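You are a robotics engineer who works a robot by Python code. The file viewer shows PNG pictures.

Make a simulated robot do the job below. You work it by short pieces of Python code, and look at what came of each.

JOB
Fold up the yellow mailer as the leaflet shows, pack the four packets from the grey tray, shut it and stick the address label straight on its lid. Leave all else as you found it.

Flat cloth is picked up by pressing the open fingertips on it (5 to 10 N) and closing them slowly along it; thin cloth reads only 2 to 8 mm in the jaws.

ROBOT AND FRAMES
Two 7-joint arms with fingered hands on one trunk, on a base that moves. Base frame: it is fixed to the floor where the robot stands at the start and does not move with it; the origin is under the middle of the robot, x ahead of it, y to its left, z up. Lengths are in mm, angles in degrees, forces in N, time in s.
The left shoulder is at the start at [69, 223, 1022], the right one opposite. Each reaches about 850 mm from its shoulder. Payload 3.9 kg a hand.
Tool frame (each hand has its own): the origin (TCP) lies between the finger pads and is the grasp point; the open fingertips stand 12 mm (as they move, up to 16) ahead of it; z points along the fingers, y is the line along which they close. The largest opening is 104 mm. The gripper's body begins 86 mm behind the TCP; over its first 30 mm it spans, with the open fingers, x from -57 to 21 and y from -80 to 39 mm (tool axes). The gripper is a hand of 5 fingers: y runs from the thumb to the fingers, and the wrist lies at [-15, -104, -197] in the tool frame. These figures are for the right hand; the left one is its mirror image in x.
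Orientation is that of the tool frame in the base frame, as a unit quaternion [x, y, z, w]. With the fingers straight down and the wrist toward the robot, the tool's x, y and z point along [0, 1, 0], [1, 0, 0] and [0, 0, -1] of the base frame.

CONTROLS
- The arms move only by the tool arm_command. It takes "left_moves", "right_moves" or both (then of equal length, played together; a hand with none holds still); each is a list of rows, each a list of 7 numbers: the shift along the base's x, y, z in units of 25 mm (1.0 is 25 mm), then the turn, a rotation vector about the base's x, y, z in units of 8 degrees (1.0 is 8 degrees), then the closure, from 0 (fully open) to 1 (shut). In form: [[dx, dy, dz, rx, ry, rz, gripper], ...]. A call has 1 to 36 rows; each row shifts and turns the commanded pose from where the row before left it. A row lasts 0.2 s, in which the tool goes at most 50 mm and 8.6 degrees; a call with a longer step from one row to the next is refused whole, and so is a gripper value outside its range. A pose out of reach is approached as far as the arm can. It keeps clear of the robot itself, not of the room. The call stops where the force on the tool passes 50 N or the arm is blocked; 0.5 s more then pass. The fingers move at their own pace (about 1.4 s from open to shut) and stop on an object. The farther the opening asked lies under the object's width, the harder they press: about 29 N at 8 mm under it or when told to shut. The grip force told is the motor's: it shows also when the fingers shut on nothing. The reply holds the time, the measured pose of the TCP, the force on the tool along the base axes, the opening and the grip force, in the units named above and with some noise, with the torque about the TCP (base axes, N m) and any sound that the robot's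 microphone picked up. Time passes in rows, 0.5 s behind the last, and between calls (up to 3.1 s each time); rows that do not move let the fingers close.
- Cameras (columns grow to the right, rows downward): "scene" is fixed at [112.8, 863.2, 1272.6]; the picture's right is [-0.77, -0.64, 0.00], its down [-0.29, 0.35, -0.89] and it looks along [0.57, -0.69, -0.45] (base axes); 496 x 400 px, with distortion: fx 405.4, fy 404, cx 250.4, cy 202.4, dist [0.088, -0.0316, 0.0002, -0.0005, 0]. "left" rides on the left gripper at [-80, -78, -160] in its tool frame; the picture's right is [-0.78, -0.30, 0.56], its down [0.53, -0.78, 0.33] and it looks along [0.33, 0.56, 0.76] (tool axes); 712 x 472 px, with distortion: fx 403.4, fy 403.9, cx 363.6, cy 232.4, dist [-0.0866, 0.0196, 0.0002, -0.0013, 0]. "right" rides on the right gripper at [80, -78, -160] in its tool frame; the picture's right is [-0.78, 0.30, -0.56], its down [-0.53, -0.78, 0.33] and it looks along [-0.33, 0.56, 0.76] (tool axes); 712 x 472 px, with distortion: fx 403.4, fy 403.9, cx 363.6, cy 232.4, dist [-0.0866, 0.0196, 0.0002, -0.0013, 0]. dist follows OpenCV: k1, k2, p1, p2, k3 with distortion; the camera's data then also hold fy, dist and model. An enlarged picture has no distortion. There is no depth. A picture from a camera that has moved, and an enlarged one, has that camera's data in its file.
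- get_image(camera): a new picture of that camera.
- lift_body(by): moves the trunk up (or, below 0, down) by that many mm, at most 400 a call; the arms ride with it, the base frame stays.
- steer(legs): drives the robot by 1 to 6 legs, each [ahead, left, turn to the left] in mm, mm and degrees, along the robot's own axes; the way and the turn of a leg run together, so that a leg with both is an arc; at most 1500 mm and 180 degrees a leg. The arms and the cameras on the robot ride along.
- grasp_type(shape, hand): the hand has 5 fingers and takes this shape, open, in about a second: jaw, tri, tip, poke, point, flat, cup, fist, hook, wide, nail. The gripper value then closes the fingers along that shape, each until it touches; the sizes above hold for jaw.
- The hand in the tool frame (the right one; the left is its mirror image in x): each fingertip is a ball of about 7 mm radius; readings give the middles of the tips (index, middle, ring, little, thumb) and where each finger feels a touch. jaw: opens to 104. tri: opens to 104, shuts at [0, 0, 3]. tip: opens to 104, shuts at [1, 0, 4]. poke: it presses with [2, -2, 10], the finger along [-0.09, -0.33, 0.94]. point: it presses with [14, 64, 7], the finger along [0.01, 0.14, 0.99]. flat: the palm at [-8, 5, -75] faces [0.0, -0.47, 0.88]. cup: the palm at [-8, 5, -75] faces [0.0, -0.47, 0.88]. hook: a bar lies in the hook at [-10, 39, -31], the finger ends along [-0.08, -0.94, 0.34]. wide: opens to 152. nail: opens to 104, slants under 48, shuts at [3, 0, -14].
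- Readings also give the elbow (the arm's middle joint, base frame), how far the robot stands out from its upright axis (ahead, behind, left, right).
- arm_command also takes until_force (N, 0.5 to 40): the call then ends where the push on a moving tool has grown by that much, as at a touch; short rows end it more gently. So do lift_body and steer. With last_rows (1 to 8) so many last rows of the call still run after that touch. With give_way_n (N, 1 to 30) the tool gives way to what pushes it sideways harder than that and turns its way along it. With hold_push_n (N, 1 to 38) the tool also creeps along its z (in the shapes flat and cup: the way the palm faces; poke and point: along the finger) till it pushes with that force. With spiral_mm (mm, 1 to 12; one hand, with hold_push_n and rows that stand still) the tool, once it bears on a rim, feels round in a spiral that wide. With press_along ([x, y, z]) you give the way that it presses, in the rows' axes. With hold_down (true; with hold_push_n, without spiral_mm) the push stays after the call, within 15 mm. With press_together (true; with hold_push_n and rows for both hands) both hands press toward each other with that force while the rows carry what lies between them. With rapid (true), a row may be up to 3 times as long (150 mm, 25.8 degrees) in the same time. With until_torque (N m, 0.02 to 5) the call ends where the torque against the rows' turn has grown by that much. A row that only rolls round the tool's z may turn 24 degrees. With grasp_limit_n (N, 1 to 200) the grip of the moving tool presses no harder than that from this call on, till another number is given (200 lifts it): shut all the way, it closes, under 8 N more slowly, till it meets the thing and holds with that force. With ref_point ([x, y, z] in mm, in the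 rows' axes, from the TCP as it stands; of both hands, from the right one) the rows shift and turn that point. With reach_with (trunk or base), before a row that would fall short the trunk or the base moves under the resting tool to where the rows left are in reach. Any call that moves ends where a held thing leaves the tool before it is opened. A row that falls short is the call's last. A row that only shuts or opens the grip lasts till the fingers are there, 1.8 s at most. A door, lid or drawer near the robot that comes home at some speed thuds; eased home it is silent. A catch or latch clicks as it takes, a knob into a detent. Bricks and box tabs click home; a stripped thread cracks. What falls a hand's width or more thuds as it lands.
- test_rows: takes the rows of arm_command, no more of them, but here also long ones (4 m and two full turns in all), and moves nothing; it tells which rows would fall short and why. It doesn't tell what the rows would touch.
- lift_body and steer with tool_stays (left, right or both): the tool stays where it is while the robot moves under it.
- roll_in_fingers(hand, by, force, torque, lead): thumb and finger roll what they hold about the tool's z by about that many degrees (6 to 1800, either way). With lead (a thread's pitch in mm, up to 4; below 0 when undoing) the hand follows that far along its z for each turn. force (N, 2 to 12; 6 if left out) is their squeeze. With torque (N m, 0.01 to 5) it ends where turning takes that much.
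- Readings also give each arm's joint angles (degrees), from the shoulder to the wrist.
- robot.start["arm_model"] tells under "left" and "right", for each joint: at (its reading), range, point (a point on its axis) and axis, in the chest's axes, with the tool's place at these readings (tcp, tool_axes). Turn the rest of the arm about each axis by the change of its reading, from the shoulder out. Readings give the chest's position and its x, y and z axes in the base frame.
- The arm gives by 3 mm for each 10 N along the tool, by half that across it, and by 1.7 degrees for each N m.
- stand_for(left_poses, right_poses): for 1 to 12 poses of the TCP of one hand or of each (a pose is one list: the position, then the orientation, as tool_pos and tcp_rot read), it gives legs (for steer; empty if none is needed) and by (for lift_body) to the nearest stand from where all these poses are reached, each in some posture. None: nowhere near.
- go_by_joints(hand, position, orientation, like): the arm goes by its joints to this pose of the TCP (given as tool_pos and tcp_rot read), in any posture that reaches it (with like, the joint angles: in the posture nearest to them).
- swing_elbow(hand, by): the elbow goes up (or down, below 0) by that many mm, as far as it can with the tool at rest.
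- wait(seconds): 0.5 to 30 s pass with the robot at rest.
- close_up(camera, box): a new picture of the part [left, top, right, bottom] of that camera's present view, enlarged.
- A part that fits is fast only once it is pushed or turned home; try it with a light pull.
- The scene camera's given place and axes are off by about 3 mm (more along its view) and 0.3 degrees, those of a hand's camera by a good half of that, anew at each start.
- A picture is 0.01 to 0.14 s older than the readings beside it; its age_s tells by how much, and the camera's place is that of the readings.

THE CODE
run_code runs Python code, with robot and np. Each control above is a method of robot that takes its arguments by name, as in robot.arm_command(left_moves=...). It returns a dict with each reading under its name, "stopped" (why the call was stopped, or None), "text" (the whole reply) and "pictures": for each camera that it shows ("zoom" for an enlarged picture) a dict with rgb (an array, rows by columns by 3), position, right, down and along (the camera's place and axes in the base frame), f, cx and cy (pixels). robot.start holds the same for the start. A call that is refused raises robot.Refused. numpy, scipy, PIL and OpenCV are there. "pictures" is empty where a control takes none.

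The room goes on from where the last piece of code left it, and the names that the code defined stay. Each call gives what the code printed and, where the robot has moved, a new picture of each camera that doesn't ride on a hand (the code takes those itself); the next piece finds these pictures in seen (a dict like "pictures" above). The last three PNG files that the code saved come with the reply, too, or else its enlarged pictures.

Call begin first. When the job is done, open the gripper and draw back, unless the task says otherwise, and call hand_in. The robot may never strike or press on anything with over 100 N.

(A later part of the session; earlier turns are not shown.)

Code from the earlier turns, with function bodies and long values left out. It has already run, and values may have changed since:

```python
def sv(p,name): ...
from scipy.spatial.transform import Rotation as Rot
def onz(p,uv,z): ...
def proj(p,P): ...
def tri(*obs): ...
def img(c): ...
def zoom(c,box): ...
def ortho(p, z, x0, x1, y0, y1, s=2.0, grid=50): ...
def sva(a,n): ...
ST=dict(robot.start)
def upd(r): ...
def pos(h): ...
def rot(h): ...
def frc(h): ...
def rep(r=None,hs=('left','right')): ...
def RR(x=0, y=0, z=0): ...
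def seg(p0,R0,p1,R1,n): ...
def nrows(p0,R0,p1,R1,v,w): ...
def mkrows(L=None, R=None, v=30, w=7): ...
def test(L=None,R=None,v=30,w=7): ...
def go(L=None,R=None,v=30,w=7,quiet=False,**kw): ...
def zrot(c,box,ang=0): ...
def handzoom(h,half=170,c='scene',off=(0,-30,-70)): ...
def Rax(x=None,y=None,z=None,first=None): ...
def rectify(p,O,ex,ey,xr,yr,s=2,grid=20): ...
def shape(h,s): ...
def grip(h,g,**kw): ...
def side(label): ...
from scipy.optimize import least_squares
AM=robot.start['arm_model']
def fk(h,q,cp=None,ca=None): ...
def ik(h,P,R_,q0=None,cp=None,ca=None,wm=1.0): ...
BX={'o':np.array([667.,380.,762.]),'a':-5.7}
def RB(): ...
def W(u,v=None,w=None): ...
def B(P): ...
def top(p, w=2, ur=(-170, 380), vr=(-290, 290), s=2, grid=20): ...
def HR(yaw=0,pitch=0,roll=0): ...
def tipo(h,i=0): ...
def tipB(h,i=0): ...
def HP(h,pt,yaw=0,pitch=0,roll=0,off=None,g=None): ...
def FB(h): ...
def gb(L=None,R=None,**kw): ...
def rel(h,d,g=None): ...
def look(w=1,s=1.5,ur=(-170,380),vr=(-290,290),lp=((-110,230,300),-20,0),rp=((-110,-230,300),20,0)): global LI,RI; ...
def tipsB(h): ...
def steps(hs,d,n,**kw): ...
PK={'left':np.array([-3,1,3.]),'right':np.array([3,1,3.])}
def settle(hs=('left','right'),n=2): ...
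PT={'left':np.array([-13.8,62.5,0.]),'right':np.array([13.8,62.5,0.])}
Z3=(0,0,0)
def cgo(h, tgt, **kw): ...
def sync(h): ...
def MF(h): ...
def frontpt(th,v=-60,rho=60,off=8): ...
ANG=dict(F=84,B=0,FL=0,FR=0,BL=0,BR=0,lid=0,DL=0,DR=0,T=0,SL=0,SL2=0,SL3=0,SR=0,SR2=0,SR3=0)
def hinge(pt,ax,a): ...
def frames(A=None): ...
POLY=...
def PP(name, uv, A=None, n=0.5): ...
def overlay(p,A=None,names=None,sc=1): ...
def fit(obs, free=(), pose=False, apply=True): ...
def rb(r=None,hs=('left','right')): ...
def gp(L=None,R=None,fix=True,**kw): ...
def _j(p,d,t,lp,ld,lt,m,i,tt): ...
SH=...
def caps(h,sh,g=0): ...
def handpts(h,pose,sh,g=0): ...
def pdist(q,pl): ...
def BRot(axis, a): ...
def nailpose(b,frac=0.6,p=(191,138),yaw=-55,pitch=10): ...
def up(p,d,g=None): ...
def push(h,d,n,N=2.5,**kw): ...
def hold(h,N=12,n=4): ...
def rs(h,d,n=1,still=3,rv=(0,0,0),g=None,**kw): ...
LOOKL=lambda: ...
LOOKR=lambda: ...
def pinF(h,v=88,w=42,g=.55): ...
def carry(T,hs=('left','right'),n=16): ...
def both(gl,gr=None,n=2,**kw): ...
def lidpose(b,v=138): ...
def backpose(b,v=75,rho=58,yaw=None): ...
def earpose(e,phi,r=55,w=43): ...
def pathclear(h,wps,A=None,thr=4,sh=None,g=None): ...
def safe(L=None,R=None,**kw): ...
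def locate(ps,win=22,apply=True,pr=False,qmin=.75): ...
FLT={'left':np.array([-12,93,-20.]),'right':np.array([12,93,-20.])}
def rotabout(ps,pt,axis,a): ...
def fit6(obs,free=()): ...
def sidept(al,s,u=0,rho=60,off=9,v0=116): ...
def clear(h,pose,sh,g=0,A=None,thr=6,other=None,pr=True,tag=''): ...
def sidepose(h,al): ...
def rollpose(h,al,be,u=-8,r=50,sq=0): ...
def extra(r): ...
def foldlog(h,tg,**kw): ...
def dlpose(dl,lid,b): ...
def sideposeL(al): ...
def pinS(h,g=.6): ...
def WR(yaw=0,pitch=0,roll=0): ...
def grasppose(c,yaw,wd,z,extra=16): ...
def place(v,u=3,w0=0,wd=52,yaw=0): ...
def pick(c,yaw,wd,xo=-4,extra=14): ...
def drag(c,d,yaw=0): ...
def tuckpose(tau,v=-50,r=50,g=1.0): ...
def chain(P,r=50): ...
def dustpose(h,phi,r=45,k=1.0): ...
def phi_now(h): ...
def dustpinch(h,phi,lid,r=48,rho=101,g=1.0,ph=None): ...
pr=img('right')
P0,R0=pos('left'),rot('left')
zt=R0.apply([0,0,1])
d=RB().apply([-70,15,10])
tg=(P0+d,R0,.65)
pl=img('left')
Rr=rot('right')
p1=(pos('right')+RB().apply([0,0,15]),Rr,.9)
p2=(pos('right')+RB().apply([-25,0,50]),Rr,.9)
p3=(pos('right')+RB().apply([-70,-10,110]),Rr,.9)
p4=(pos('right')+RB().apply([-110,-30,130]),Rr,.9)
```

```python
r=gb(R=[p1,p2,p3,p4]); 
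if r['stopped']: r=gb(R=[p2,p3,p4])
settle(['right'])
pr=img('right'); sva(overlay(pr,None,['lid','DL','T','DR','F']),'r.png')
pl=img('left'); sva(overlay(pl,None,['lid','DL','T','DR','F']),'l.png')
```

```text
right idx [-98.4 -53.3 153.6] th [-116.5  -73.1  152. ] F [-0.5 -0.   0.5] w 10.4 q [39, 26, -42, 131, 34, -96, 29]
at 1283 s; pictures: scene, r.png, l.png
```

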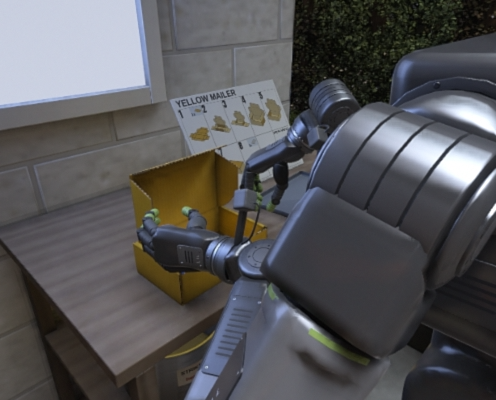

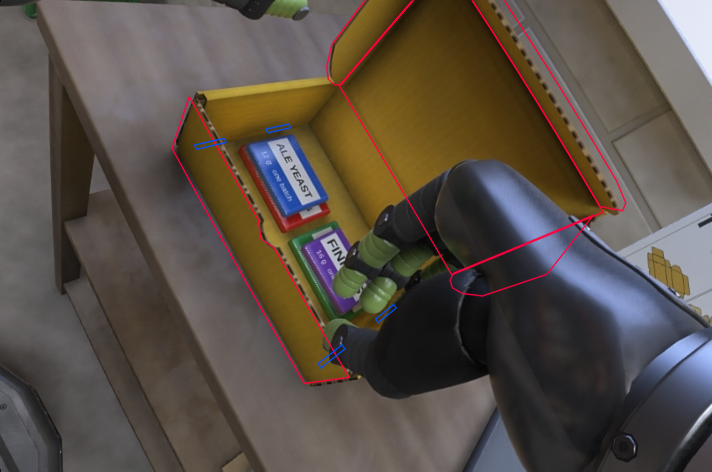

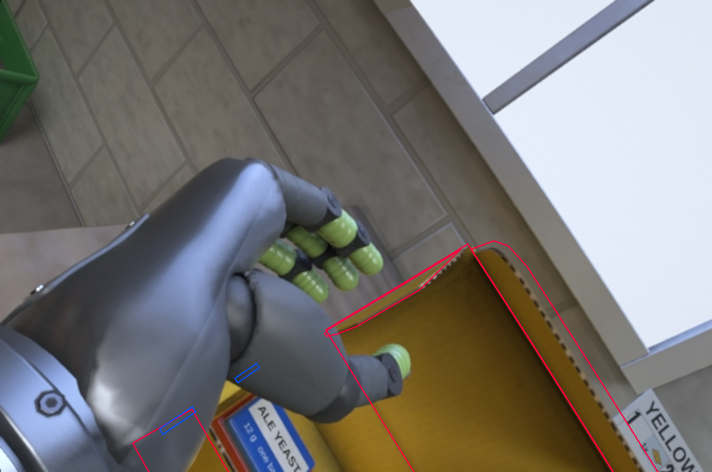

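```python
def mirror(pose):
    P=B(pose[0])*np.array([1,-1,1]); M=np.diag([1,-1,1.]); X=np.diag([-1,1,1.])
    Rm=M@(RB().inv()*pose[1]).as_matrix()@X
    return (W(P),RB()*Rot.from_matrix(Rm),pose[2])
holdL=mirror((W((6.2,-38,34.1)),Rr,.9))
l4=up(holdL,(-110,30,130),.9); l3=up(holdL,(-70,10,110),.9); l2=up(holdL,(-25,0,50),.9); l1=up(holdL,(0,0,12),.9)
rpre=dustpinch('right',80,-2,g=.65)[0]; rfar=up(rpre,(-80,-25,10),.65)
print(B(rpre[0]),B(rfar[0]))
rmid=(W((-110,-130,175)),Rot.from_rotvec((rfar[1]*rot('right').inv()).as_rotvec()*.5)*rot('right'),.65)
print(pathclear('right',[rmid,rfar])); test(R=[rmid,rfar,rpre,dustpinch('right',134,-4,g=.65)[0]])
lmid=(W((-100,120,185)),Rot.from_rotvec((l4[1]*rot('left').inv()).as_rotvec()*.5)*rot('left'),.9)
test(L=[lmid,l4,l3,l2,l1])
```

```text
[  13.2 -100.9  173. ] [ -66.8 -125.9  183. ]
True
every row is in reach
right fingertips at the last pose, as now bent (base frame): [[670.0, 310.0, 941.0], [669.0, 310.0, 924.0], [666.0, 308.0, 907.0], [654.0, 301.0, 894.0], [657.0, 332.0, 936.0]]
left hand would fall short: row 9, 12, 13, 14, 15, 16, 17, 18 (row 9: joint 4, 5 at its end (1 is at the shoulder); short by 4.0 mm and 3.0 degrees; another posture of the arm reaches the last pose; with reach_with the robot looks for a place from which the rows are in reach)
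left fingertips at the last pose, as now bent (base frame): [[667.0, 396.0, 807.0], [676.0, 409.0, 807.0], [687.0, 422.0, 811.0], [696.0, 434.0, 823.0], [629.0, 432.0, 805.0]]
at 1283 s; pictures: scene
```

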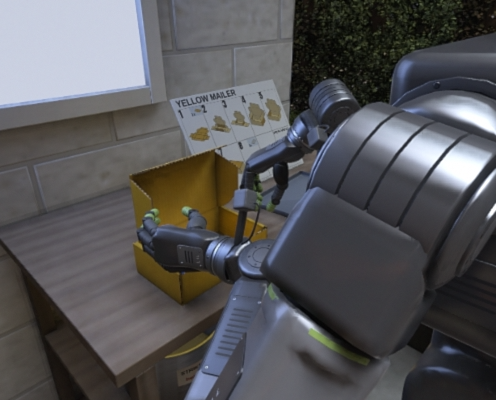

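```python
am=robot.start['arm_model']
for h in ('left','right'):
    print(h,[np.round(j['range']).tolist() for j in (am[h]['joints'] if 'joints' in am[h] else am[h])] if isinstance(am[h],(list,dict)) and ('joints' in am[h] or isinstance(am[h],list)) else am[h].keys())
print(ST['left_joint angles'],ST['right_joint angles'],ST['left_elbow'],ST['chest position'])
# unwind via earlier orientation
for ph in (60,40,20,5):
    p=dustpinch('left',30,-2,g=1,ph=ph)[0]; 
    for d in ((-50,60,20),(-20,90,10)):
        q=up(p,d,.65); print(ph,d,B(q[0])); test(L=[q])
```

```text
left dict_keys(['at', 'range', 'point', 'axis', 'slides', 'tcp', 'tool_axes'])
right dict_keys(['at', 'range', 'point', 'axis', 'slides', 'tcp', 'tool_axes'])
[12.6, 34.0, -54.2, 129.6, 126.0, 73.4, -16.6] [39.0, 25.5, -41.6, 131.1, 33.5, -96.1, 29.4] [256.2, 787.6, 886.2] [131.9, 403.2, 1161.8]
60 (-50, 60, 20) [ -1.9 207.2 192.4]
every row is in reach
left fingertips at the last pose, as now bent (base frame): [[671.0, 604.0, 961.0], [671.0, 604.0, 945.0], [668.0, 607.0, 928.0], [658.0, 614.0, 913.0], [642.0, 562.0, 955.0]]
60 (-20, 90, 10) [ 28.1 237.2 182.4]
every row is in reach
left fingertips at the last pose, as now bent (base frame): [[703.0, 632.0, 951.0], [703.0, 632.0, 935.0], [700.0, 635.0, 918.0], [690.0, 642.0, 903.0], [674.0, 590.0, 945.0]]
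40 (-50, 60, 20) [ -1.2 208.  192.4]
every row is in reach
left fingertips at the last pose, as now bent (base frame): [[677.0, 597.0, 961.0], [677.0, 597.0, 945.0], [675.0, 601.0, 928.0], [669.0, 612.0, 913.0], [635.0, 568.0, 956.0]]
40 (-20, 90, 10) [ 28.8 238.  182.4]
every row is in reach
left fingertips at the last pose, as now bent (base frame): [[709.0, 625.0, 951.0], [709.0, 625.0, 935.0], [707.0, 629.0, 918.0], [700.0, 639.0, 903.0], [667.0, 596.0, 945.0]]
20 (-50, 60, 20) [ -0.3 208.5 192.4]
every row is in reach
left fingertips at the last pose, as now bent (base frame): [[681.0, 589.0, 961.0], [681.0, 589.0, 945.0], [680.0, 593.0, 928.0], [678.0, 605.0, 913.0], [632.0, 576.0, 956.0]]
20 (-20, 90, 10) [ 29.7 238.5 182.4]
every row is in reach
left fingertips at the last pose, as now bent (base frame): [[713.0, 617.0, 951.0], [712.0, 617.0, 935.0], [712.0, 622.0, 918.0], [709.0, 633.0, 903.0], [663.0, 604.0, 945.0]]
5 (-50, 60, 20) [  0.4 208.7 192.4]
every row is in reach
left fingertips at the last pose, as now bent (base frame): [[681.0, 583.0, 961.0], [681.0, 583.0, 945.0], [682.0, 587.0, 928.0], [682.0, 599.0, 913.0], [630.0, 583.0, 956.0]]
5 (-20, 90, 10) [ 30.4 238.7 182.4]
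every row is in reach
left fingertips at the last pose, as now bent (base frame): [[713.0, 610.0, 950.0], [713.0, 610.0, 934.0], [714.0, 614.0, 917.0], [714.0, 627.0, 902.0], [662.0, 611.0, 945.0]]
at 1283 s; pictures: scene
```

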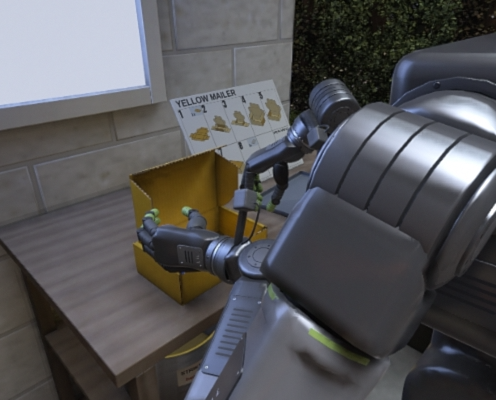

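```python
print(AM['left']['range'],AM['right']['range'])
for nme,p in (('l4',l4),('l1',l1)):
    print(nme,[ (np.round(a) if np.ndim(a) else round(a,1)) for a in ik('left',p[0],p[1],[39,25,-41,131,33,-96,29])])
    print(nme,[ (np.round(a) if np.ndim(a) else round(a,1)) for a in ik('left',p[0],p[1])])
p=dustpinch('left',30,-2,g=1,ph=5)[0]; qa=up(p,(-30,80,30),.65)
q=None
for nme,p in (('qa',qa),):
    print(nme,[ (np.round(a) if np.ndim(a) else round(a,1)) for a in ik('left',p[0],p[1])])
for yaw,pitch in ((-33,8),(0,30),(0,50),(-33,40),(-60,30)):
    t=HP('left',(-60,200,200),yaw,pitch,0,off=Z3,g=.9)
    print(yaw,pitch); test(L=[qa,t,l4])
```

```text
[[-66.0, 170.0], [-23.0, 147.0], [-147.0, 147.0], [2.0, 144.0], [-164.0, 164.0], [-115.0, 115.0], [-172.0, 172.0]] [[-66.0, 170.0], [-23.0, 147.0], [-147.0, 147.0], [2.0, 144.0], [-164.0, 164.0], [-115.0, 115.0], [-172.0, 172.0]]
l4 [array([ 39.,  30., -38., 132.,  37., -95.,  28.]), np.float64(0.0), np.float64(11.7)]
l4 [array([ 119.,   43., -147.,  132.,  164.,   30.,  -53.]), np.float64(64.4), np.float64(0.0)]
l1 [array([ 38.,  22., -44., 101.,  30., -70.,  16.]), np.float64(0.0), np.float64(43.5)]
l1 [array([ 106.,   21., -147.,   98.,  164.,   17.,  -39.]), np.float64(33.8), np.float64(0.0)]
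qa [array([ 18.,  53., -21.,  90., 145., -35.,  -0.]), np.float64(0.0), np.float64(19.4)]
-33 8
every row is in reach
left fingertips at the last pose, as now bent (base frame): [[559.0, 434.0, 923.0], [568.0, 447.0, 923.0], [579.0, 460.0, 928.0], [589.0, 472.0, 940.0], [522.0, 470.0, 922.0]]
0 30
every row is in reach
left fingertips at the last pose, as now bent (base frame): [[559.0, 434.0, 924.0], [568.0, 447.0, 924.0], [579.0, 460.0, 928.0], [588.0, 472.0, 940.0], [522.0, 469.0, 922.0]]
0 50
left hand would fall short: row 25, 26 (row 25: joint 4 at its end (1 is at the shoulder); short by 9.0 mm and 3.0 degrees; another posture of the arm reaches the last pose; with reach_with the robot looks for a place from which the rows are in reach)
left fingertips at the last pose, as now bent (base frame): [[559.0, 434.0, 923.0], [568.0, 447.0, 923.0], [579.0, 460.0, 927.0], [589.0, 472.0, 940.0], [522.0, 469.0, 921.0]]
-33 40
every row is in reach
left fingertips at the last pose, as now bent (base frame): [[560.0, 433.0, 923.0], [569.0, 446.0, 924.0], [580.0, 459.0, 928.0], [589.0, 471.0, 940.0], [523.0, 469.0, 922.0]]
-60 30
every row is in reach
left fingertips at the last pose, as now bent (base frame): [[559.0, 434.0, 923.0], [569.0, 447.0, 923.0], [580.0, 460.0, 928.0], [589.0, 472.0, 940.0], [522.0, 470.0, 922.0]]
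at 1283 s; pictures: scene
```

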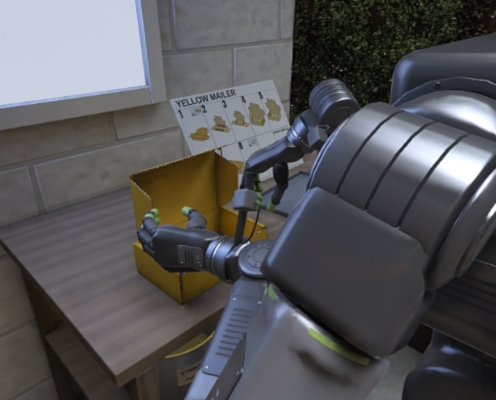

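```python
rfar2=up(rpre,(-70,-45,10),.65)
safe(R=[rmid,rfar2])
t=HP('left',(-60,200,200),-33,20,0,off=Z3,g=.9)
q0_=(pos('left')+RB().apply([-5,50,5]),rot('left'),.65)
safe(L=[q0_,qa,t]); safe(L=l4)
pl=img('left'); sva(overlay(pl,None,['lid','DL','T','DR','F']),'l.png')
pr=img('right'); sva(overlay(pr,None,['lid','DL','T','DR','F']),'r.png')
```

```text
right idx [ -40.6 -165.4  188.7] th [ -66.5 -121.5  182.9] F [-0.4  0.3 -0.4] w 35.8 q [-12, 10, -24, 129, -56, -39, 143]
  left idx [-54.4 189.3 200.9] th [-71.  206.9 194.1] F [-0.1  0.1 -0.3] w 9.6 q [23, 63, -19, 131, 58, -53, 17]
  left idx [-96.6  55.7 163.2] th [-114.1   73.7  163.6] F [ 0.2 -0.5 -1. ] w 9.6 q [44, 34, -44, 133, 40, -92, 34]
at 1300 s; pictures: scene, l.png, r.png
```

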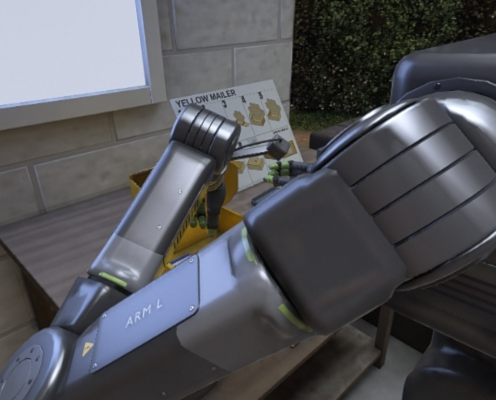

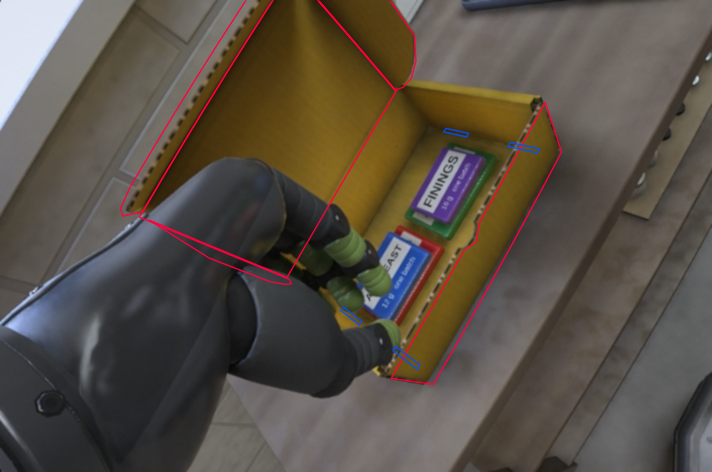

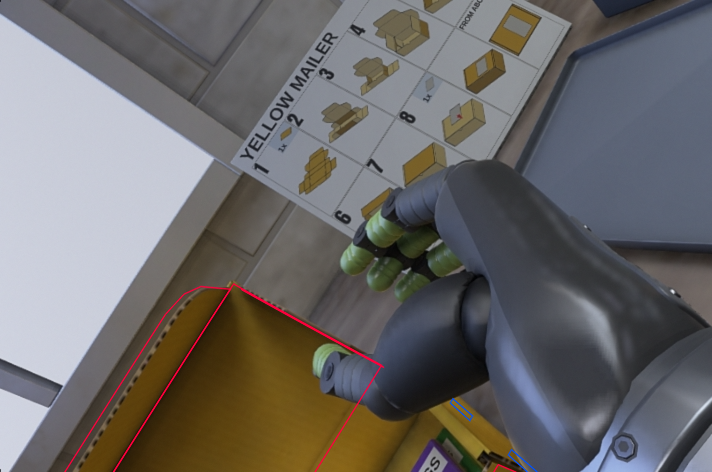

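```python
safe(L=[l3,l2,l1])
r=gb(L=up(holdL,(0,0,-12),.9),until_force=3)
hold('left',14)
ANG['DR']=79
rpre=dustpinch('right',68,-1,g=.65)[0]
test(R=[up(rpre,(-40,-10,0),.65),rpre,dustpinch('right',100,-4,g=.65)[0],dustpinch('right',136,-4,g=.65)[0]])
print(pathclear('right',[up(rpre,(-40,-10,0),.65),rpre],thr=2))
```

```text
CLEAR? left (2, 3, 4, ['DL:palm 3i'])
  CLEAR? left (2, 4, 4, ['DL:palm -1i'])
Traceback (most recent call last):
  File "code131", line 1, in <module>
    safe(L=[l3,l2,l1])
    ~~~~^^^^^^^^^^^^^^
  File "code55", line 16, in safe
    if not ok: raise RuntimeError('path not clear')
               ^^^^^^^^^^^^^^^^^^^^^^^^^^^^^^^^^^^^
RuntimeError: path not clear
at 1300 s; pictures: none, as the robot has not moved
```

```python
T_=top(pl,24,(-90,90),(-130,130),3,20); sva(T_,'t.png')
for yaw in (-33,-20,-10):
  for pitch in (8,16):
    for (u,v) in ((-10,55),(-18,50),(-18,40)):
        p=HP('left',(u,v,31),yaw,pitch,0,off=(0,-(59-52*.9),3),g=.9)
        clear('left',p,'jaw',.9,thr=14,tag=f'{yaw} {pitch} {u} {v}')
```

```text
-33 8 -10 55 left jaw | DL:palm -5i
-33 8 -18 50 left jaw | DL:palm 3i
-33 8 -18 40 left jaw | DL:palm 11i
-33 16 -10 55 left jaw | DL:palm -4i
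-33 16 -18 50 left jaw | DL:palm 4i
-33 16 -18 40 left jaw | DL:palm 12i
-20 8 -10 55 left jaw | DL:palm -5i, SL3:lit2 14o
-20 8 -18 50 left jaw | DL:palm 3i
-20 8 -18 40 left jaw | DL:palm 12i
-20 16 -10 55 left jaw | DL:palm -5i, SL2:lit1 13o, SL3:lit1 13o
-20 16 -18 50 left jaw | F:th0 13i, DL:palm 3i
-20 16 -18 40 left jaw | F:th0 13i, DL:palm 12i
-10 8 -10 55 left jaw | BL:lit2 12i, DL:palm -7i, SL2:lit1 9o, SL3:lit2 8o
-10 8 -18 50 left jaw | DL:palm 0i, SL2:lit1 14o, SL3:lit2 13o
-10 8 -18 40 left jaw | DL:palm 10i
-10 16 -10 55 left jaw | BL:lit2 11i, DL:palm -3i, SL2:lit1 7o, SL3:lit1 7o
-10 16 -18 50 left jaw | F:th0 11i, DL:palm 5i, SL2:lit1 12o, SL3:lit1 12o
-10 16 -18 40 left jaw | F:th0 11i, DL:palm 12i
at 1300 s; pictures: t.png
```

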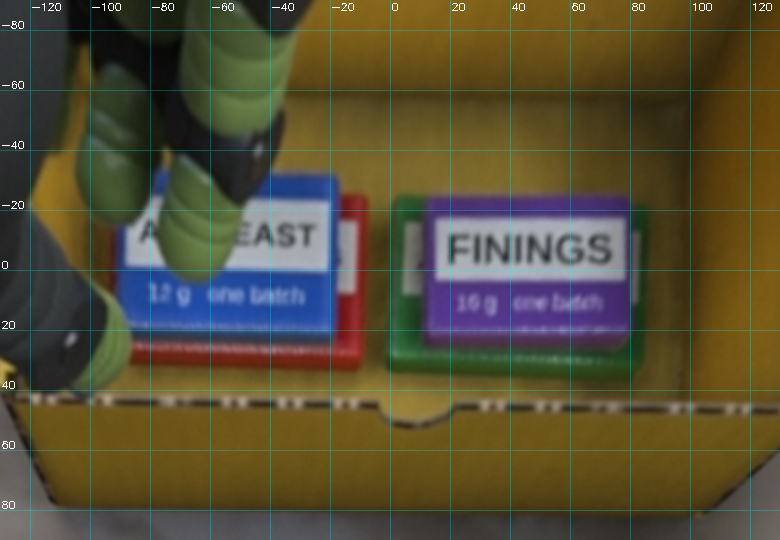

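```python
holdL=HP('left',(-11,40,29),-33,8,0,off=(0,-(59-52*.9),3),g=.9)
l3=up(holdL,(-70,10,110),.9); l2=up(holdL,(-25,0,50),.9); l1=up(holdL,(0,0,12),.9)
safe(L=[l3,l2,l1])
r=gb(L=up(holdL,(0,0,-12),.9),until_force=3)
hold('left',14)
ANG['DR']=79
rpre=dustpinch('right',68,-1,g=.65)[0]
test(R=[up(rpre,(-40,-10,0),.65),rpre,dustpinch('right',100,-4,g=.65)[0],dustpinch('right',136,-4,g=.65)[0]])
print(pathclear('right',[up(rpre,(-40,-10,0),.65),rpre],thr=2))
pl=img('left'); sva(overlay(pl,None,['lid','DL','T','DR','F']),'l.png')
```

```text
left idx [ 5.8 23.5 43.4] th [-11.6  41.5  41.8] F [0.1 0.  1.7] w 9.6 q [38, 27, -50, 104, 29, -63, 22]
  > stopped in row 1 (left hand): the force on the tool changed by as much as was asked; the commanded pose now lies on the row's line, as far along as the tool got
  left idx [ 6.1 21.3 34.1] th [-11.3  39.3  32.5] F [0.3 0.4 0.2] w 9.2 q [38, 27, -51, 104, 28, -62, 22]
  > left_still pressing with: 14
  > left_touch: [-, -, -, -, [-4.6, -14.6, 11.5]]
  left idx [ 7.  22.4 32.2] th [-9.4 40.7 31. ] F [-3.7  1.7 12.5] w 12.0 q [37, 27, -51, 103, 28, -62, 22]
every row is in reach
right fingertips at the last pose, as now bent (base frame): [[677.0, 300.0, 941.0], [676.0, 300.0, 924.0], [673.0, 298.0, 908.0], [661.0, 291.0, 893.0], [653.0, 346.0, 937.0]]
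True
at 1306 s; pictures: scene, l.png
```

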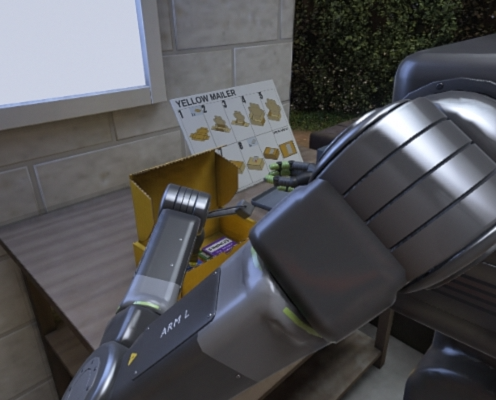

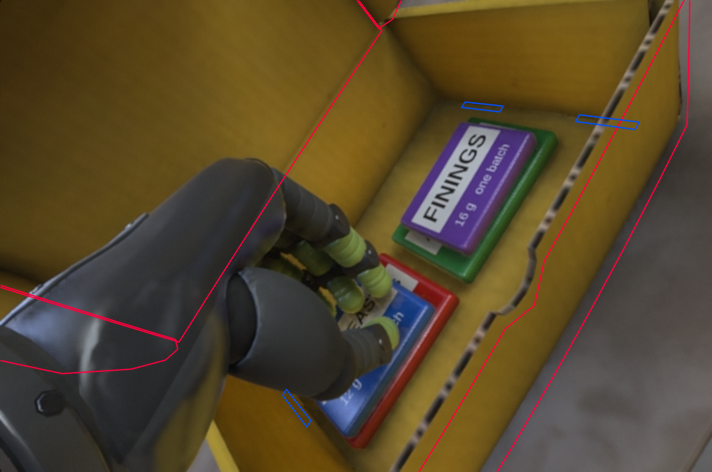

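```python
oth=('left',(pos('left'),rot('left')),'jaw',.9)
for phi in (80,110,136):
    p,A=dustpinch('right',phi,-4,g=.65); clear('right',p,'jaw',.65,A,thr=10,other=oth,tag=phi)
gp(R=[up(rpre,(-40,-10,0),.65),rpre])
pr=img('right'); sva(overlay(pr,None,['lid','DL','T','DR']),'r.png')
```

```text
80 right jaw | DR:mid2 0o
110 right jaw | DR:mid2 -0o
136 right jaw | DR:mid2 -0o, HAND wrist-cam 13
  > left_still pressing with: 14
  > left_touch: [-, -, -, -, [-2.6, -15.6, 11.5]]
  right idx [  32.3 -129.3  179.8] th [  3.  -87.6 173.5] F [-0.4  0.7  1.3] w 35.8 q [1, 7, -24, 115, -52, -35, 142]
at 1309 s; pictures: scene, r.png
```

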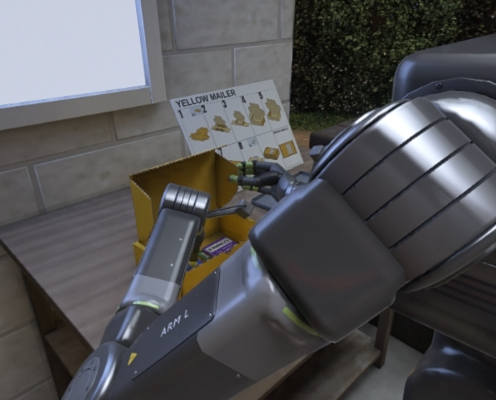

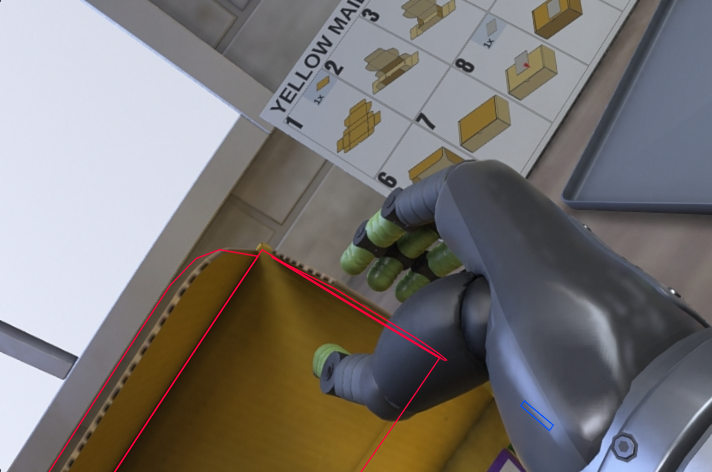

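```python
for phi in (90,108,124):
    r=foldlog('right',dustpinch('right',phi,-3,g=.65,rho=103)[0],v=4,w=4)
    if r['stopped']: break
pr=img('right'); sva(overlay(pr,{'DR':122,'lid':-3},['lid','DR','T']),'r.png')
```

```text
[  29.3 -113.8  181.7] th [  3.1 -68.3 176.3] F [ 0.1 -0.5 -0.3] o [-1.5  0.7 14.1] t [0, 1] w 36.0 gf 0.1 []
[ 28.5 -99.3 181.4] th [  3.3 -54.4 176.3] F [-0.2 -1.4  0. ] o [-1.1  0.7 13.3] t [1] w 37.7 gf 0.1 []
[ 31.  -86.2 182.5] th [  5.9 -41.2 177.3] F [-0.4 -2.1  0.5] o [-0.9  1.2 14.7] t [1] w 36.8 gf 0.1 []
at 1315 s; pictures: scene, r.png
```

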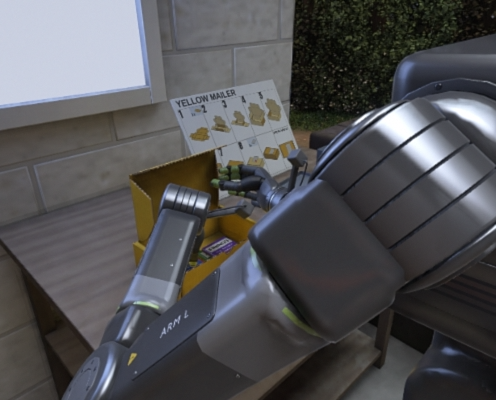

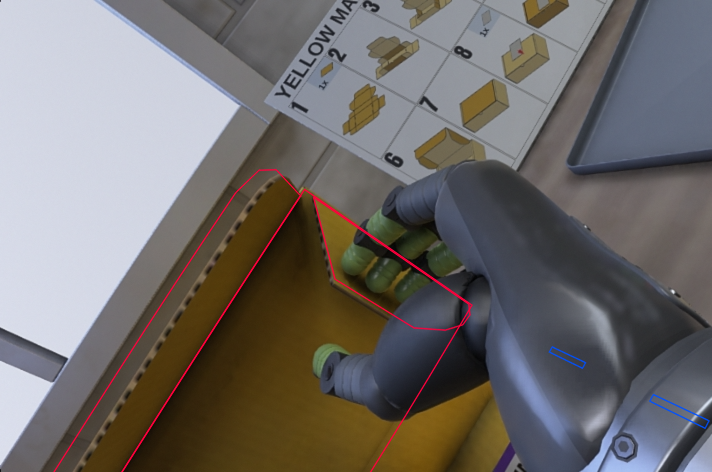

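```python
r=foldlog('right',dustpinch('right',133,-3,g=.65,rho=103)[0],v=3,w=4)
pr=img('right'); sva(overlay(pr,{'DR':131,'lid':-3},['lid','DR','T']),'r0.png')
for phi in (112,98,88,74):
    r=foldlog('right',dustpinch('right',phi,-3,g=.65,rho=103)[0],v=5,w=4)
pr=img('right'); sva(overlay(pr,{'DR':90,'lid':-2},['lid','DR','T']),'r.png')
```

```text
[ 33.8 -79.  181. ] th [  8.7 -34.  175.9] F [-0.5 -2.   0.1] o [-1.2  1.  14.8] t [1] w 37.3 gf 0.0 []
[ 28.8 -95.5 181.3] th [  3.6 -50.6 176.2] F [-0.6 -0.7 -0. ] o [-0.6  0.  13.7] t [1] w 37.1 gf 0.1 []
[  26.3 -106.2  181.8] th [  1.1 -61.2 176.8] F [-0.  -0.2 -0.1] o [-1.7  0.2 14.3] t [] w 37.6 gf 0.0 []
[  29.5 -116.   180.5] th [  4.3 -71.1 175.4] F [-0.1 -0.1 -0.1] o [-0.9 -0.1 13.8] t [] w 37.6 gf 0.0 []
[  31.6 -127.3  180.4] th [  6.  -82.6 175.3] F [0.1 0.3 0.3] o [-1.1 -0.4 14.3] t [] w 37.6 gf 0.0 []
at 1322 s; pictures: scene, r0.png, r.png
```

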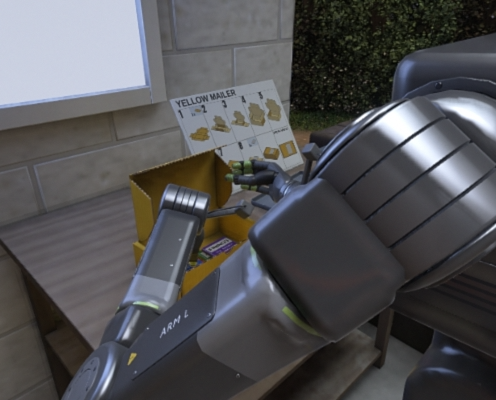

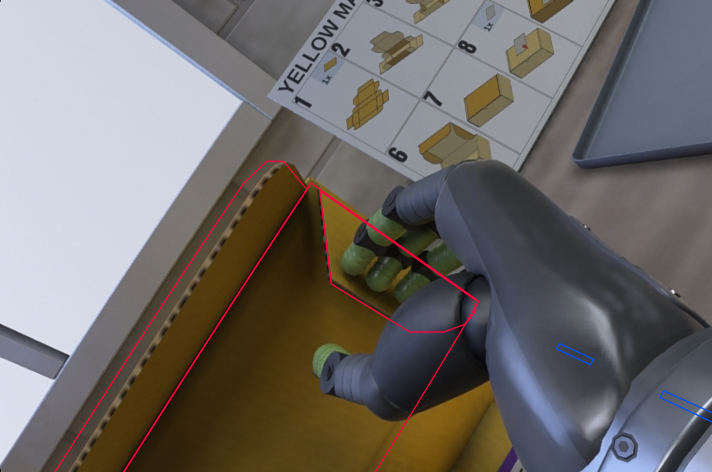

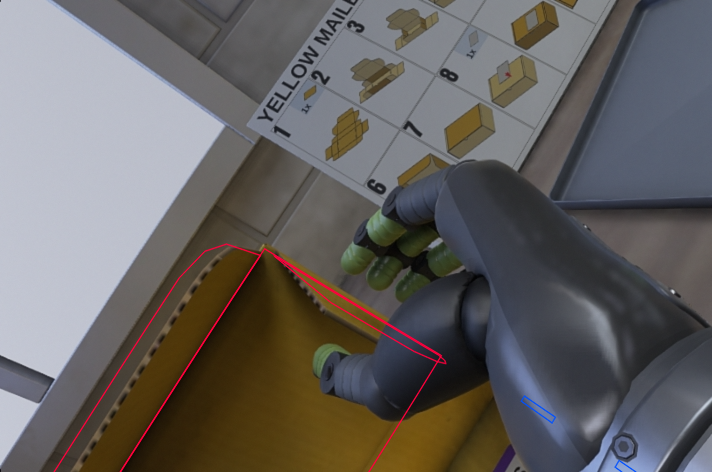

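```python
ANG.update(DR=93,DL=91,T=68,lid=-1,F=88)
gp(R=[up(dustpinch('right',74,-3,g=.65,rho=103)[0],(-75,-25,10),.65)])
print(PK,PT,FLT)
print({k:np.round(v,1).tolist() for k,v in POLY.items() if k in('T','DL','lid','F')})
```

```text
> left_still pressing with: 14
  > left_touch: [-, -, -, -, [-3.9, -16.5, 12.4]]
  right idx [ -42.7 -150.8  189.3] th [ -68.7 -106.4  184.5] F [ 0.4  0.5 -0.3] w 37.6 q [-9, 13, -29, 130, -56, -46, 144]
{'left': array([-3.,  1.,  3.]), 'right': array([3., 1., 3.])} {'left': array([-13.8,  62.5,   0. ]), 'right': array([13.7, 63.4,  0.3])} {'left': array([-12.,  93., -20.]), 'right': array([ 11.9,  96.4, -23.4])}
{'F': [[-74.0, -113.0], [-145.5, -113.0], [-145.5, -11.0], [-135.0, 0.0], [-145.5, 11.0], [-145.5, 113.0], [-74.0, 113.0]], 'lid': [[144.5, -104.5], [289.0, -104.5], [289.0, 104.5], [144.5, 104.5]], 'T': [[289, -100], [335, -100], [349, -94], [355, -80], [355, 80], [349, 94], [335, 100], [289, 100]], 'DL': [[147, 104], [150, 117], [162, 134], [182, 151], [209, 166], [261, 166], [282, 104]]}
at 1325 s; pictures: scene
```

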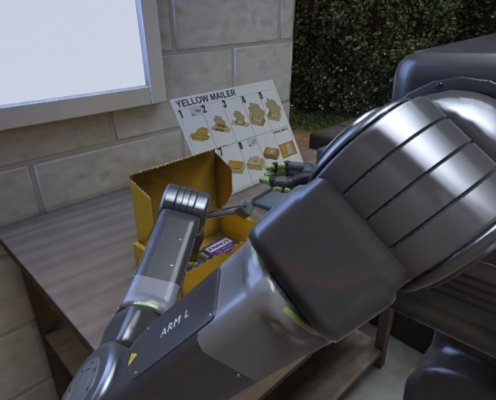

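```python
def mind(h,pose,sh,g,A,names):
    P,r,N=handpts(h,pose,sh,g); T=frames(A); best=(99,'','')
    for k in names:
        q=(np.c_[P,np.ones(len(P))]@np.linalg.inv(T[k]).T)[:,:3]; d=np.hypot(pdist(q[:,:2],POLY[k]),q[:,2]-.3)-r-1.35; i=d.argmin()
        if d[i]<best[0]: best=(round(float(d[i]),1),k,N[i])
    return best
print(SH['jaw'].keys(), [SH[s].keys() for s in SH], list(SH))
for g in (0,.5,1.):
  for yaw in (-90,-70):
    for pitch in (15,30,45):
        p=HP('left',(-5,113.5,79.5),yaw,pitch,0,off=(11,59-52*g,4),g=g)
        m=min(mind('left',p,'jaw',g,{'lid':l,'DL':88},['lid','DL']) for l in range(0,91,6))
        q,e,mg=ik('left',p[0],p[1],[30,50,-30,100,30,-60,20])
        P,r,N=handpts('left',p,'jaw',g); tips=[P[[i for i,n in enumerate(N) if n==f+'2'][-1]].round(0).tolist() for f in('idx','mid','ring','lit','th')]
        print(g,yaw,pitch,m,q.round(),round(e,1),round(mg),tips)
```

```text
dict_keys([0, 0.6, 1]) [dict_keys([0, 0.6, 1]), dict_keys([0, 0.5, 0.75, 1]), dict_keys([0]), dict_keys([0]), dict_keys([0]), dict_keys([0, 0.6, 1]), dict_keys([0, 0.6, 1])] ['jaw', 'nail', 'poke', 'point', 'flat', 'tip', 'tri']
0 -90 15 (-2.8, 'DL', 'mid1') [ 40.  35. -29.  78.  95. -84. -72.] 0.0 31 [[-22.0, 115.0, 80.0], [-5.0, 114.0, 79.0], [12.0, 115.0, 84.0], [27.0, 121.0, 101.0], [-16.0, 228.0, 51.0]]
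0 -90 30 (-0.0, 'DL', 'mid2') [ 37.  33. -25.  68. 106. -84. -85.] 0.0 31 [[-22.0, 115.0, 80.0], [-5.0, 114.0, 79.0], [12.0, 116.0, 84.0], [27.0, 127.0, 98.0], [-16.0, 217.0, 22.0]]
0 -90 45 (-0.1, 'DL', 'mid2') [ 35.  27. -19.  55. 115. -90. -97.] 0.0 25 [[-22.0, 115.0, 80.0], [-5.0, 114.0, 79.0], [12.0, 117.0, 83.0], [27.0, 131.0, 94.0], [-16.0, 198.0, -3.0]]
0 -70 15 (-7.3, 'DL', 'idx1') [ 28.  41. -25.  98.  85. -66. -49.] 0.0 46 [[-21.0, 109.0, 80.0], [-5.0, 114.0, 79.0], [11.0, 121.0, 84.0], [22.0, 132.0, 101.0], [-54.0, 217.0, 51.0]]
0 -70 30 (-5.6, 'DL', 'idx2') [ 21.  41. -23.  91. 104. -58. -69.] 0.0 53 [[-21.0, 109.0, 80.0], [-5.0, 114.0, 79.0], [10.0, 122.0, 84.0], [21.0, 137.0, 98.0], [-51.0, 207.0, 22.0]]
0 -70 45 (-5.5, 'DL', 'idx2') [ 16.  33. -15.  81. 117. -62. -88.] 0.0 47 [[-21.0, 109.0, 80.0], [-5.0, 114.0, 79.0], [10.0, 123.0, 83.0], [19.0, 141.0, 94.0], [-44.0, 189.0, -3.0]]
0.5 -90 15 (-9.2, 'DL', 'mid0') [ 42.  35. -34.  80.  96. -80. -69.] 0.0 35 [[-22.0, 114.0, 80.0], [-5.0, 113.0, 79.0], [12.0, 114.0, 84.0], [27.0, 117.0, 97.0], [-16.0, 178.0, 64.0]]
0.5 -90 30 (-6.1, 'DL', 'mid1') [ 38.  34. -30.  72. 109. -80. -82.] 0.0 35 [[-22.0, 114.0, 80.0], [-5.0, 113.0, 79.0], [12.0, 115.0, 84.0], [27.0, 121.0, 96.0], [-16.0, 171.0, 47.0]]
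0.5 -90 45 (-1.5, 'DL', 'mid1') [ 34.  25. -15.  61. 110. -90. -92.] 0.0 25 [[-22.0, 114.0, 80.0], [-5.0, 113.0, 79.0], [12.0, 116.0, 83.0], [27.0, 125.0, 93.0], [-16.0, 161.0, 34.0]]
0.5 -70 15 (-9.2, 'DL', 'idx0') [ 31.  38. -27.  97.  82. -67. -46.] 0.0 47 [[-21.0, 108.0, 80.0], [-5.0, 113.0, 79.0], [11.0, 120.0, 84.0], [24.0, 127.0, 97.0], [-37.0, 170.0, 64.0]]
0.5 -70 30 (-8.8, 'DL', 'idx1') [ 24.  40. -25.  93. 101. -56. -65.] 0.0 51 [[-21.0, 108.0, 80.0], [-5.0, 113.0, 79.0], [10.0, 121.0, 84.0], [22.0, 132.0, 96.0], [-35.0, 164.0, 47.0]]
0.5 -70 45 (-6.5, 'DL', 'idx2') [ 20.  38. -24.  84. 123. -55. -87.] 0.0 41 [[-21.0, 108.0, 80.0], [-5.0, 113.0, 79.0], [10.0, 122.0, 83.0], [21.0, 135.0, 93.0], [-32.0, 154.0, 34.0]]
1.0 -90 15 (-9.3, 'DL', 'mid0') [ 41.  30. -29.  82.  89. -83. -65.] 0.0 32 [[-22.0, 116.0, 79.0], [-5.0, 115.0, 78.0], [12.0, 116.0, 84.0], [27.0, 118.0, 95.0], [-16.0, 127.0, 77.0]]
1.0 -90 30 (-7.4, 'DL', 'mid0') [ 39.  33. -30.  75. 107. -78. -78.] 0.0 37 [[-22.0, 115.0, 79.0], [-5.0, 115.0, 78.0], [12.0, 117.0, 83.0], [27.0, 122.0, 93.0], [-16.0, 126.0, 73.0]]
1.0 -90 45 (-1.4, 'DL', 'mid1') [ 35.  28. -23.  66. 117. -83. -89.] 0.0 32 [[-22.0, 115.0, 78.0], [-5.0, 115.0, 78.0], [12.0, 117.0, 82.0], [27.0, 125.0, 91.0], [-16.0, 124.0, 70.0]]
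1.0 -70 15 (-9.3, 'DL', 'idx0') [ 34.  36. -30.  97.  80. -66. -43.] 0.0 47 [[-22.0, 110.0, 79.0], [-6.0, 115.0, 78.0], [10.0, 121.0, 84.0], [24.0, 128.0, 95.0], [-20.0, 123.0, 77.0]]
1.0 -70 30 (-9.0, 'DL', 'idx0') [ 26.  36. -24.  94.  96. -58. -60.] 0.0 50 [[-22.0, 110.0, 79.0], [-6.0, 115.0, 78.0], [10.0, 122.0, 83.0], [22.0, 132.0, 93.0], [-20.0, 122.0, 73.0]]
1.0 -70 45 (-5.5, 'DL', 'idx1') [ 21.  36. -23.  87. 118. -54. -82.] 0.0 46 [[-22.0, 109.0, 78.0], [-5.0, 114.0, 78.0], [10.0, 123.0, 82.0], [21.0, 135.0, 91.0], [-19.0, 120.0, 70.0]]
at 1325 s; pictures: none, as the robot has not moved
```

```python
l0=rel('left',(0,0,12),.9)
r=gb(L=[l0,l2,l3])
if r['stopped']: r=gb(L=[l2,l3])
def brace(v=115,w=79.5,u=-5,g=.35,pitch=40): return HP('left',(u,v,w),-90,pitch,0,off=(11,59-52*g,4),g=g)
lm=HP('left',(-50,130,160),-60,25,0,off=Z3,g=.6)
safe(L=[lm,brace(125,125)])
pl=img('left'); sva(overlay(pl,None,None,1),'l.png'); pr=img('right'); sva(overlay(pr,None,None,1),'r.png')
```

```text
left idx [-63.4  32.8 133.3] th [-80.8  51.  131.3] F [ 0.9 -0.2  0. ] w 11.1 q [40, 31, -46, 126, 32, -82, 30]
  left idx [-21.9 124.1 124.4] th [-16.8 188.5  72.3] F [0.1 0.1 0. ] w 67.5 q [38, 37, -30, 71, 122, -81, -86]
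at 1330 s; pictures: scene, l.png, r.png
```

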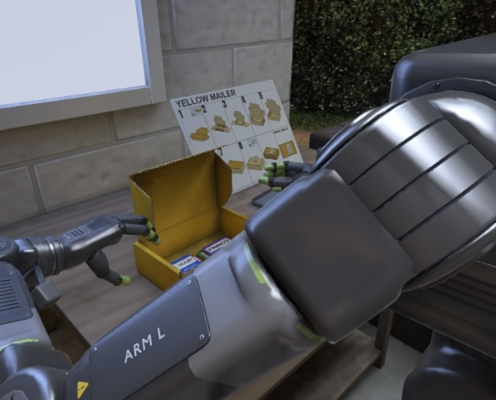

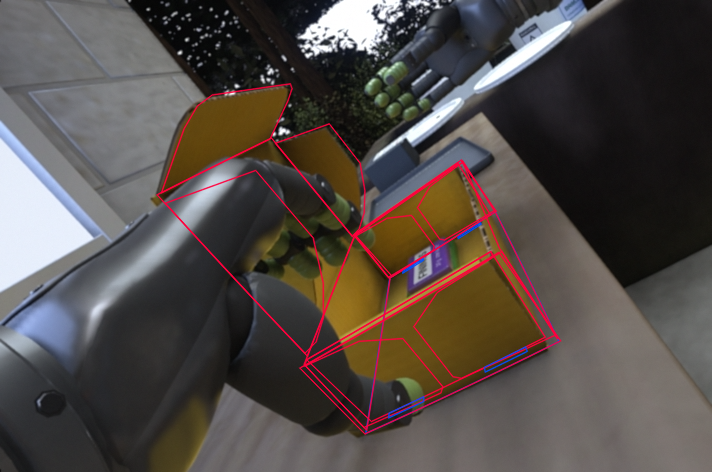

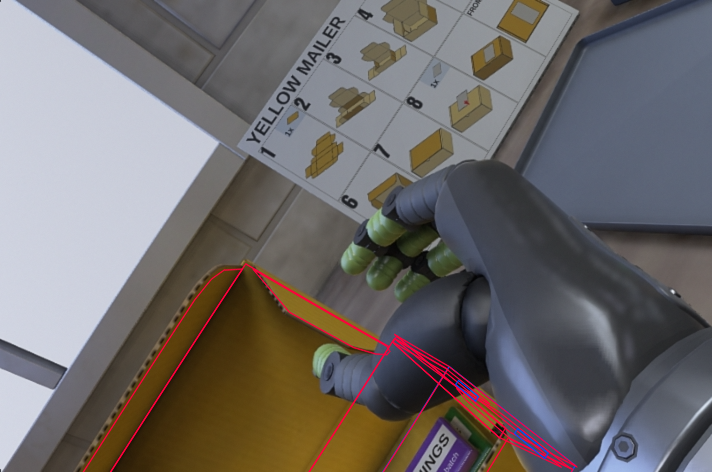

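```python
z=zoom('left',(290,140,590,440)); 
sva(z['rgb'],'z0.png'); sva(overlay(z,None,['SL','SL2','F','SR3','SR2','base'],1),'z.png'); print(z['rgb'].shape)
print({k:np.round(v,1).tolist() for k,v in POLY.items() if k in('SL','SL2','SL3','base','B')})
```

```text
(475, 712, 3)
{'base': [[-74, -116], [-74, 116], [74, 116], [74, -116]], 'B': [[74.0, -113.0], [144.5, -113.0], [144.5, 113.0], [74.0, 113.0]], 'SL': [[-75, 116], [-75, 187], [75, 187], [75, 116]], 'SL2': [[-71.0, 187.0], [-71.0, 193.5], [71.0, 193.5], [71.0, 187.0]], 'SL3': [[-71.0, 193.5], [-68.0, 262.0], [68.0, 262.0], [71.0, 193.5]]}
at 1330 s; pictures: z0.png, z.png
```

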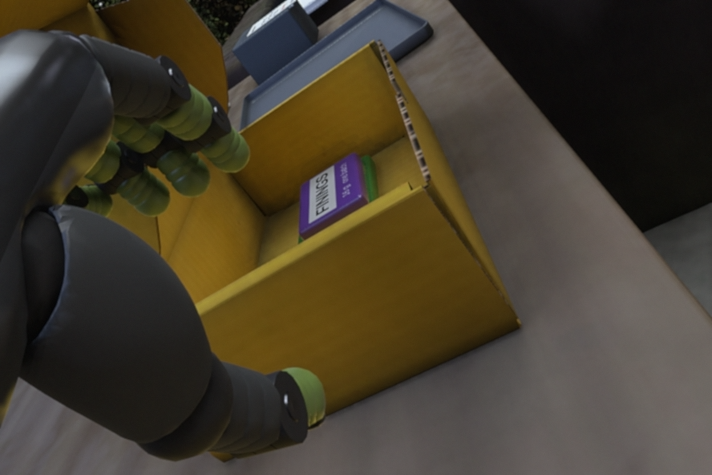

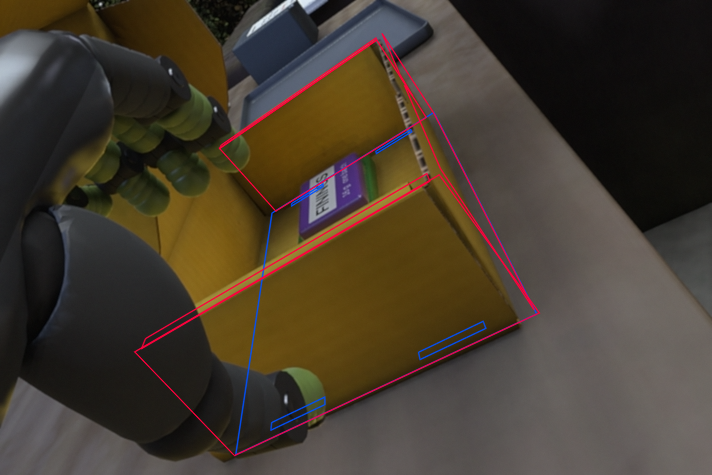

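```python
obs=[((521,327),(-75,117.3,-.8)),((423,188),(-75,117.3,71.5)),((226,461),(75,117.3,-.8)),((372,43),(-71,-109,72.5)),((266,215),(72.6,-108,2))]
def fitbox(items,dz=False):
    def f(x):
        Rz=RR(z=x[2]); out=[]
        for p,ob in items:
            for uv,P in ob: out+=list((proj(p,np.array([np.r_[x[:2],762+(x[3] if dz else 0)]+Rz.apply(P)]))[0]-uv))
        return np.array(out)
    s=least_squares(f,[*BX['o'][:2],BX['a'],0]); print(s.x.round(2),f(s.x).round(1)); return s.x
x=fitbox([(z,obs)]); x2=fitbox([(z,obs)],True)
print(B(z['position']))
```

```text
[648.2 376.   -5.    0. ] [ 2.6 -0.8 -2.  -0.7 -2.6  0.1 -1.  -1.4  1.9  1.2]
[648.6 374.3  -4.9  -1.3] [ 2.  -0.9 -1.7  0.4 -1.  -0.6 -0.9  0.   2.4  1.8]
[-96.2 320.7 174.1]
at 1330 s; pictures: none, as the robot has not moved
```

```python
BX['o']=np.array([648.3,375.5,762.]); BX['a']=-5.0
ANG.update(B=90,lid=2,F=89)
gp(L=brace(114.5,92))
r=gb(L=brace(114.5,72),until_force=2.5)
print(ST.get('left_touch'), [tipB('left',i) for i in range(3)])
z=zoom('left',(280,140,560,380)); sva(overlay(z,None,['SL','SL2','F','SR3','SR2','DL'],1),'z.png')
```

```text
left idx [-21.5 114.7  90.7] th [-16.9 179.   38.5] F [-0.2  0.1 -1. ] w 67.5 q [39, 33, -31, 63, 120, -82, -91]
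  > left_touch: [-, [12.9, 40.8, 11.2], -, -, -]
  > stopped in row 1 (left hand): the force on the tool changed by as much as was asked; the commanded pose now lies on the row's line, as far along as the tool got
  left idx [-21.2 114.8  77.3] th [-15.9 179.1  25.1] F [-0.   0.1  0.8] w 68.1 q [40, 33, -33, 60, 121, -83, -94]
[None, [12.9, 40.8, 11.2], None, None, None] [array([-21.2, 114.8,  77.3]), array([ -5.3, 114.8,  77.6]), array([ 11.4, 117.4,  80.1])]
at 1333 s; pictures: scene, z.png
```

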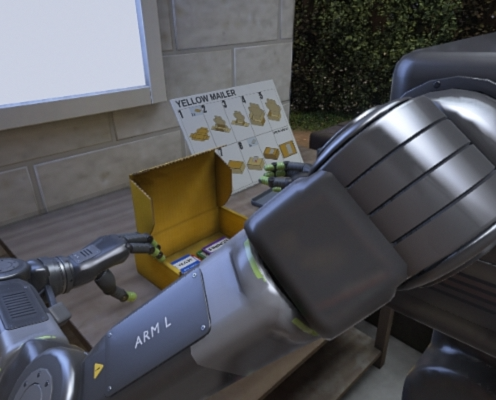

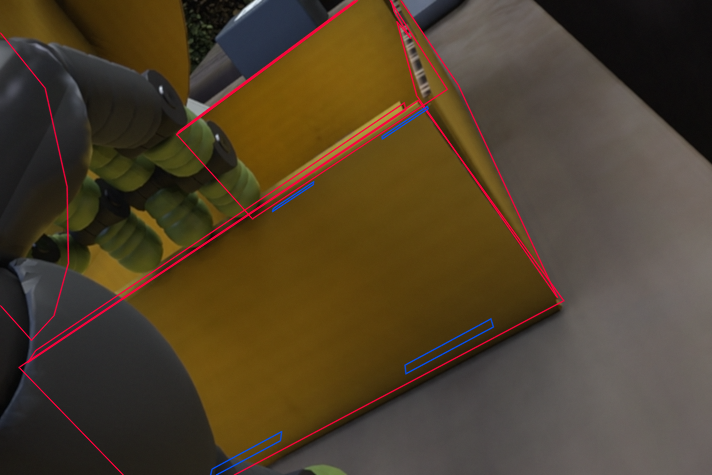

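```python
print(ST['left_fingertips'])
def tw(h):
    t=ST.get(h+'_touch') or []
    return [(i,B(pos(h)+rot(h).apply(x))) for i,x in enumerate(t) if x is not None]
print(tw('left'))
for v in (111,):
    gp(L=brace(v,87))
    ST.pop('left_touch',None)
    r=gb(L=brace(v,72),until_force=2,v=2)
    print(v,tw('left'),[tipB('left',i) for i in range(2)])
z=zoom('left',(300,170,450,290)); sva(overlay(z,None,['SL2'],1),'z.png')
```

```text
[[-5.6, 40.9, 4.4], [10.3, 41.1, 4.2], [27.0, 40.7, 0.5], [42.7, 43.7, -13.1], [-0.4, -41.9, 2.9]]
[(1, array([ -2.7, 110.5,  72. ]))]
  left idx [-22.3 111.3  87.3] th [-17.2 176.1  35.7] F [-0.   0.3  0.8] w 67.9 q [40, 33, -33, 63, 121, -82, -92]
  > left_touch: [[-6.0, 38.1, 9.5], [11.5, 38.1, 8.6], -, -, -]
  > stopped in row 7 (left hand): the force on the tool changed by as much as was asked; the commanded pose now lies on the row's line, as far along as the tool got
  left idx [-23.  109.5  79.3] th [-16.2 173.9  26.6] F [-0.1 -0.5  1.8] w 67.7 q [40, 32, -32, 61, 121, -82, -94]
111 [(0, array([-22.1, 108.4,  73. ])), (1, array([ -4.6, 108.9,  73.8]))] [array([-23. , 109.5,  79.3]), array([ -5. , 109.5,  78.8])]
at 1336 s; pictures: scene, z.png
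```

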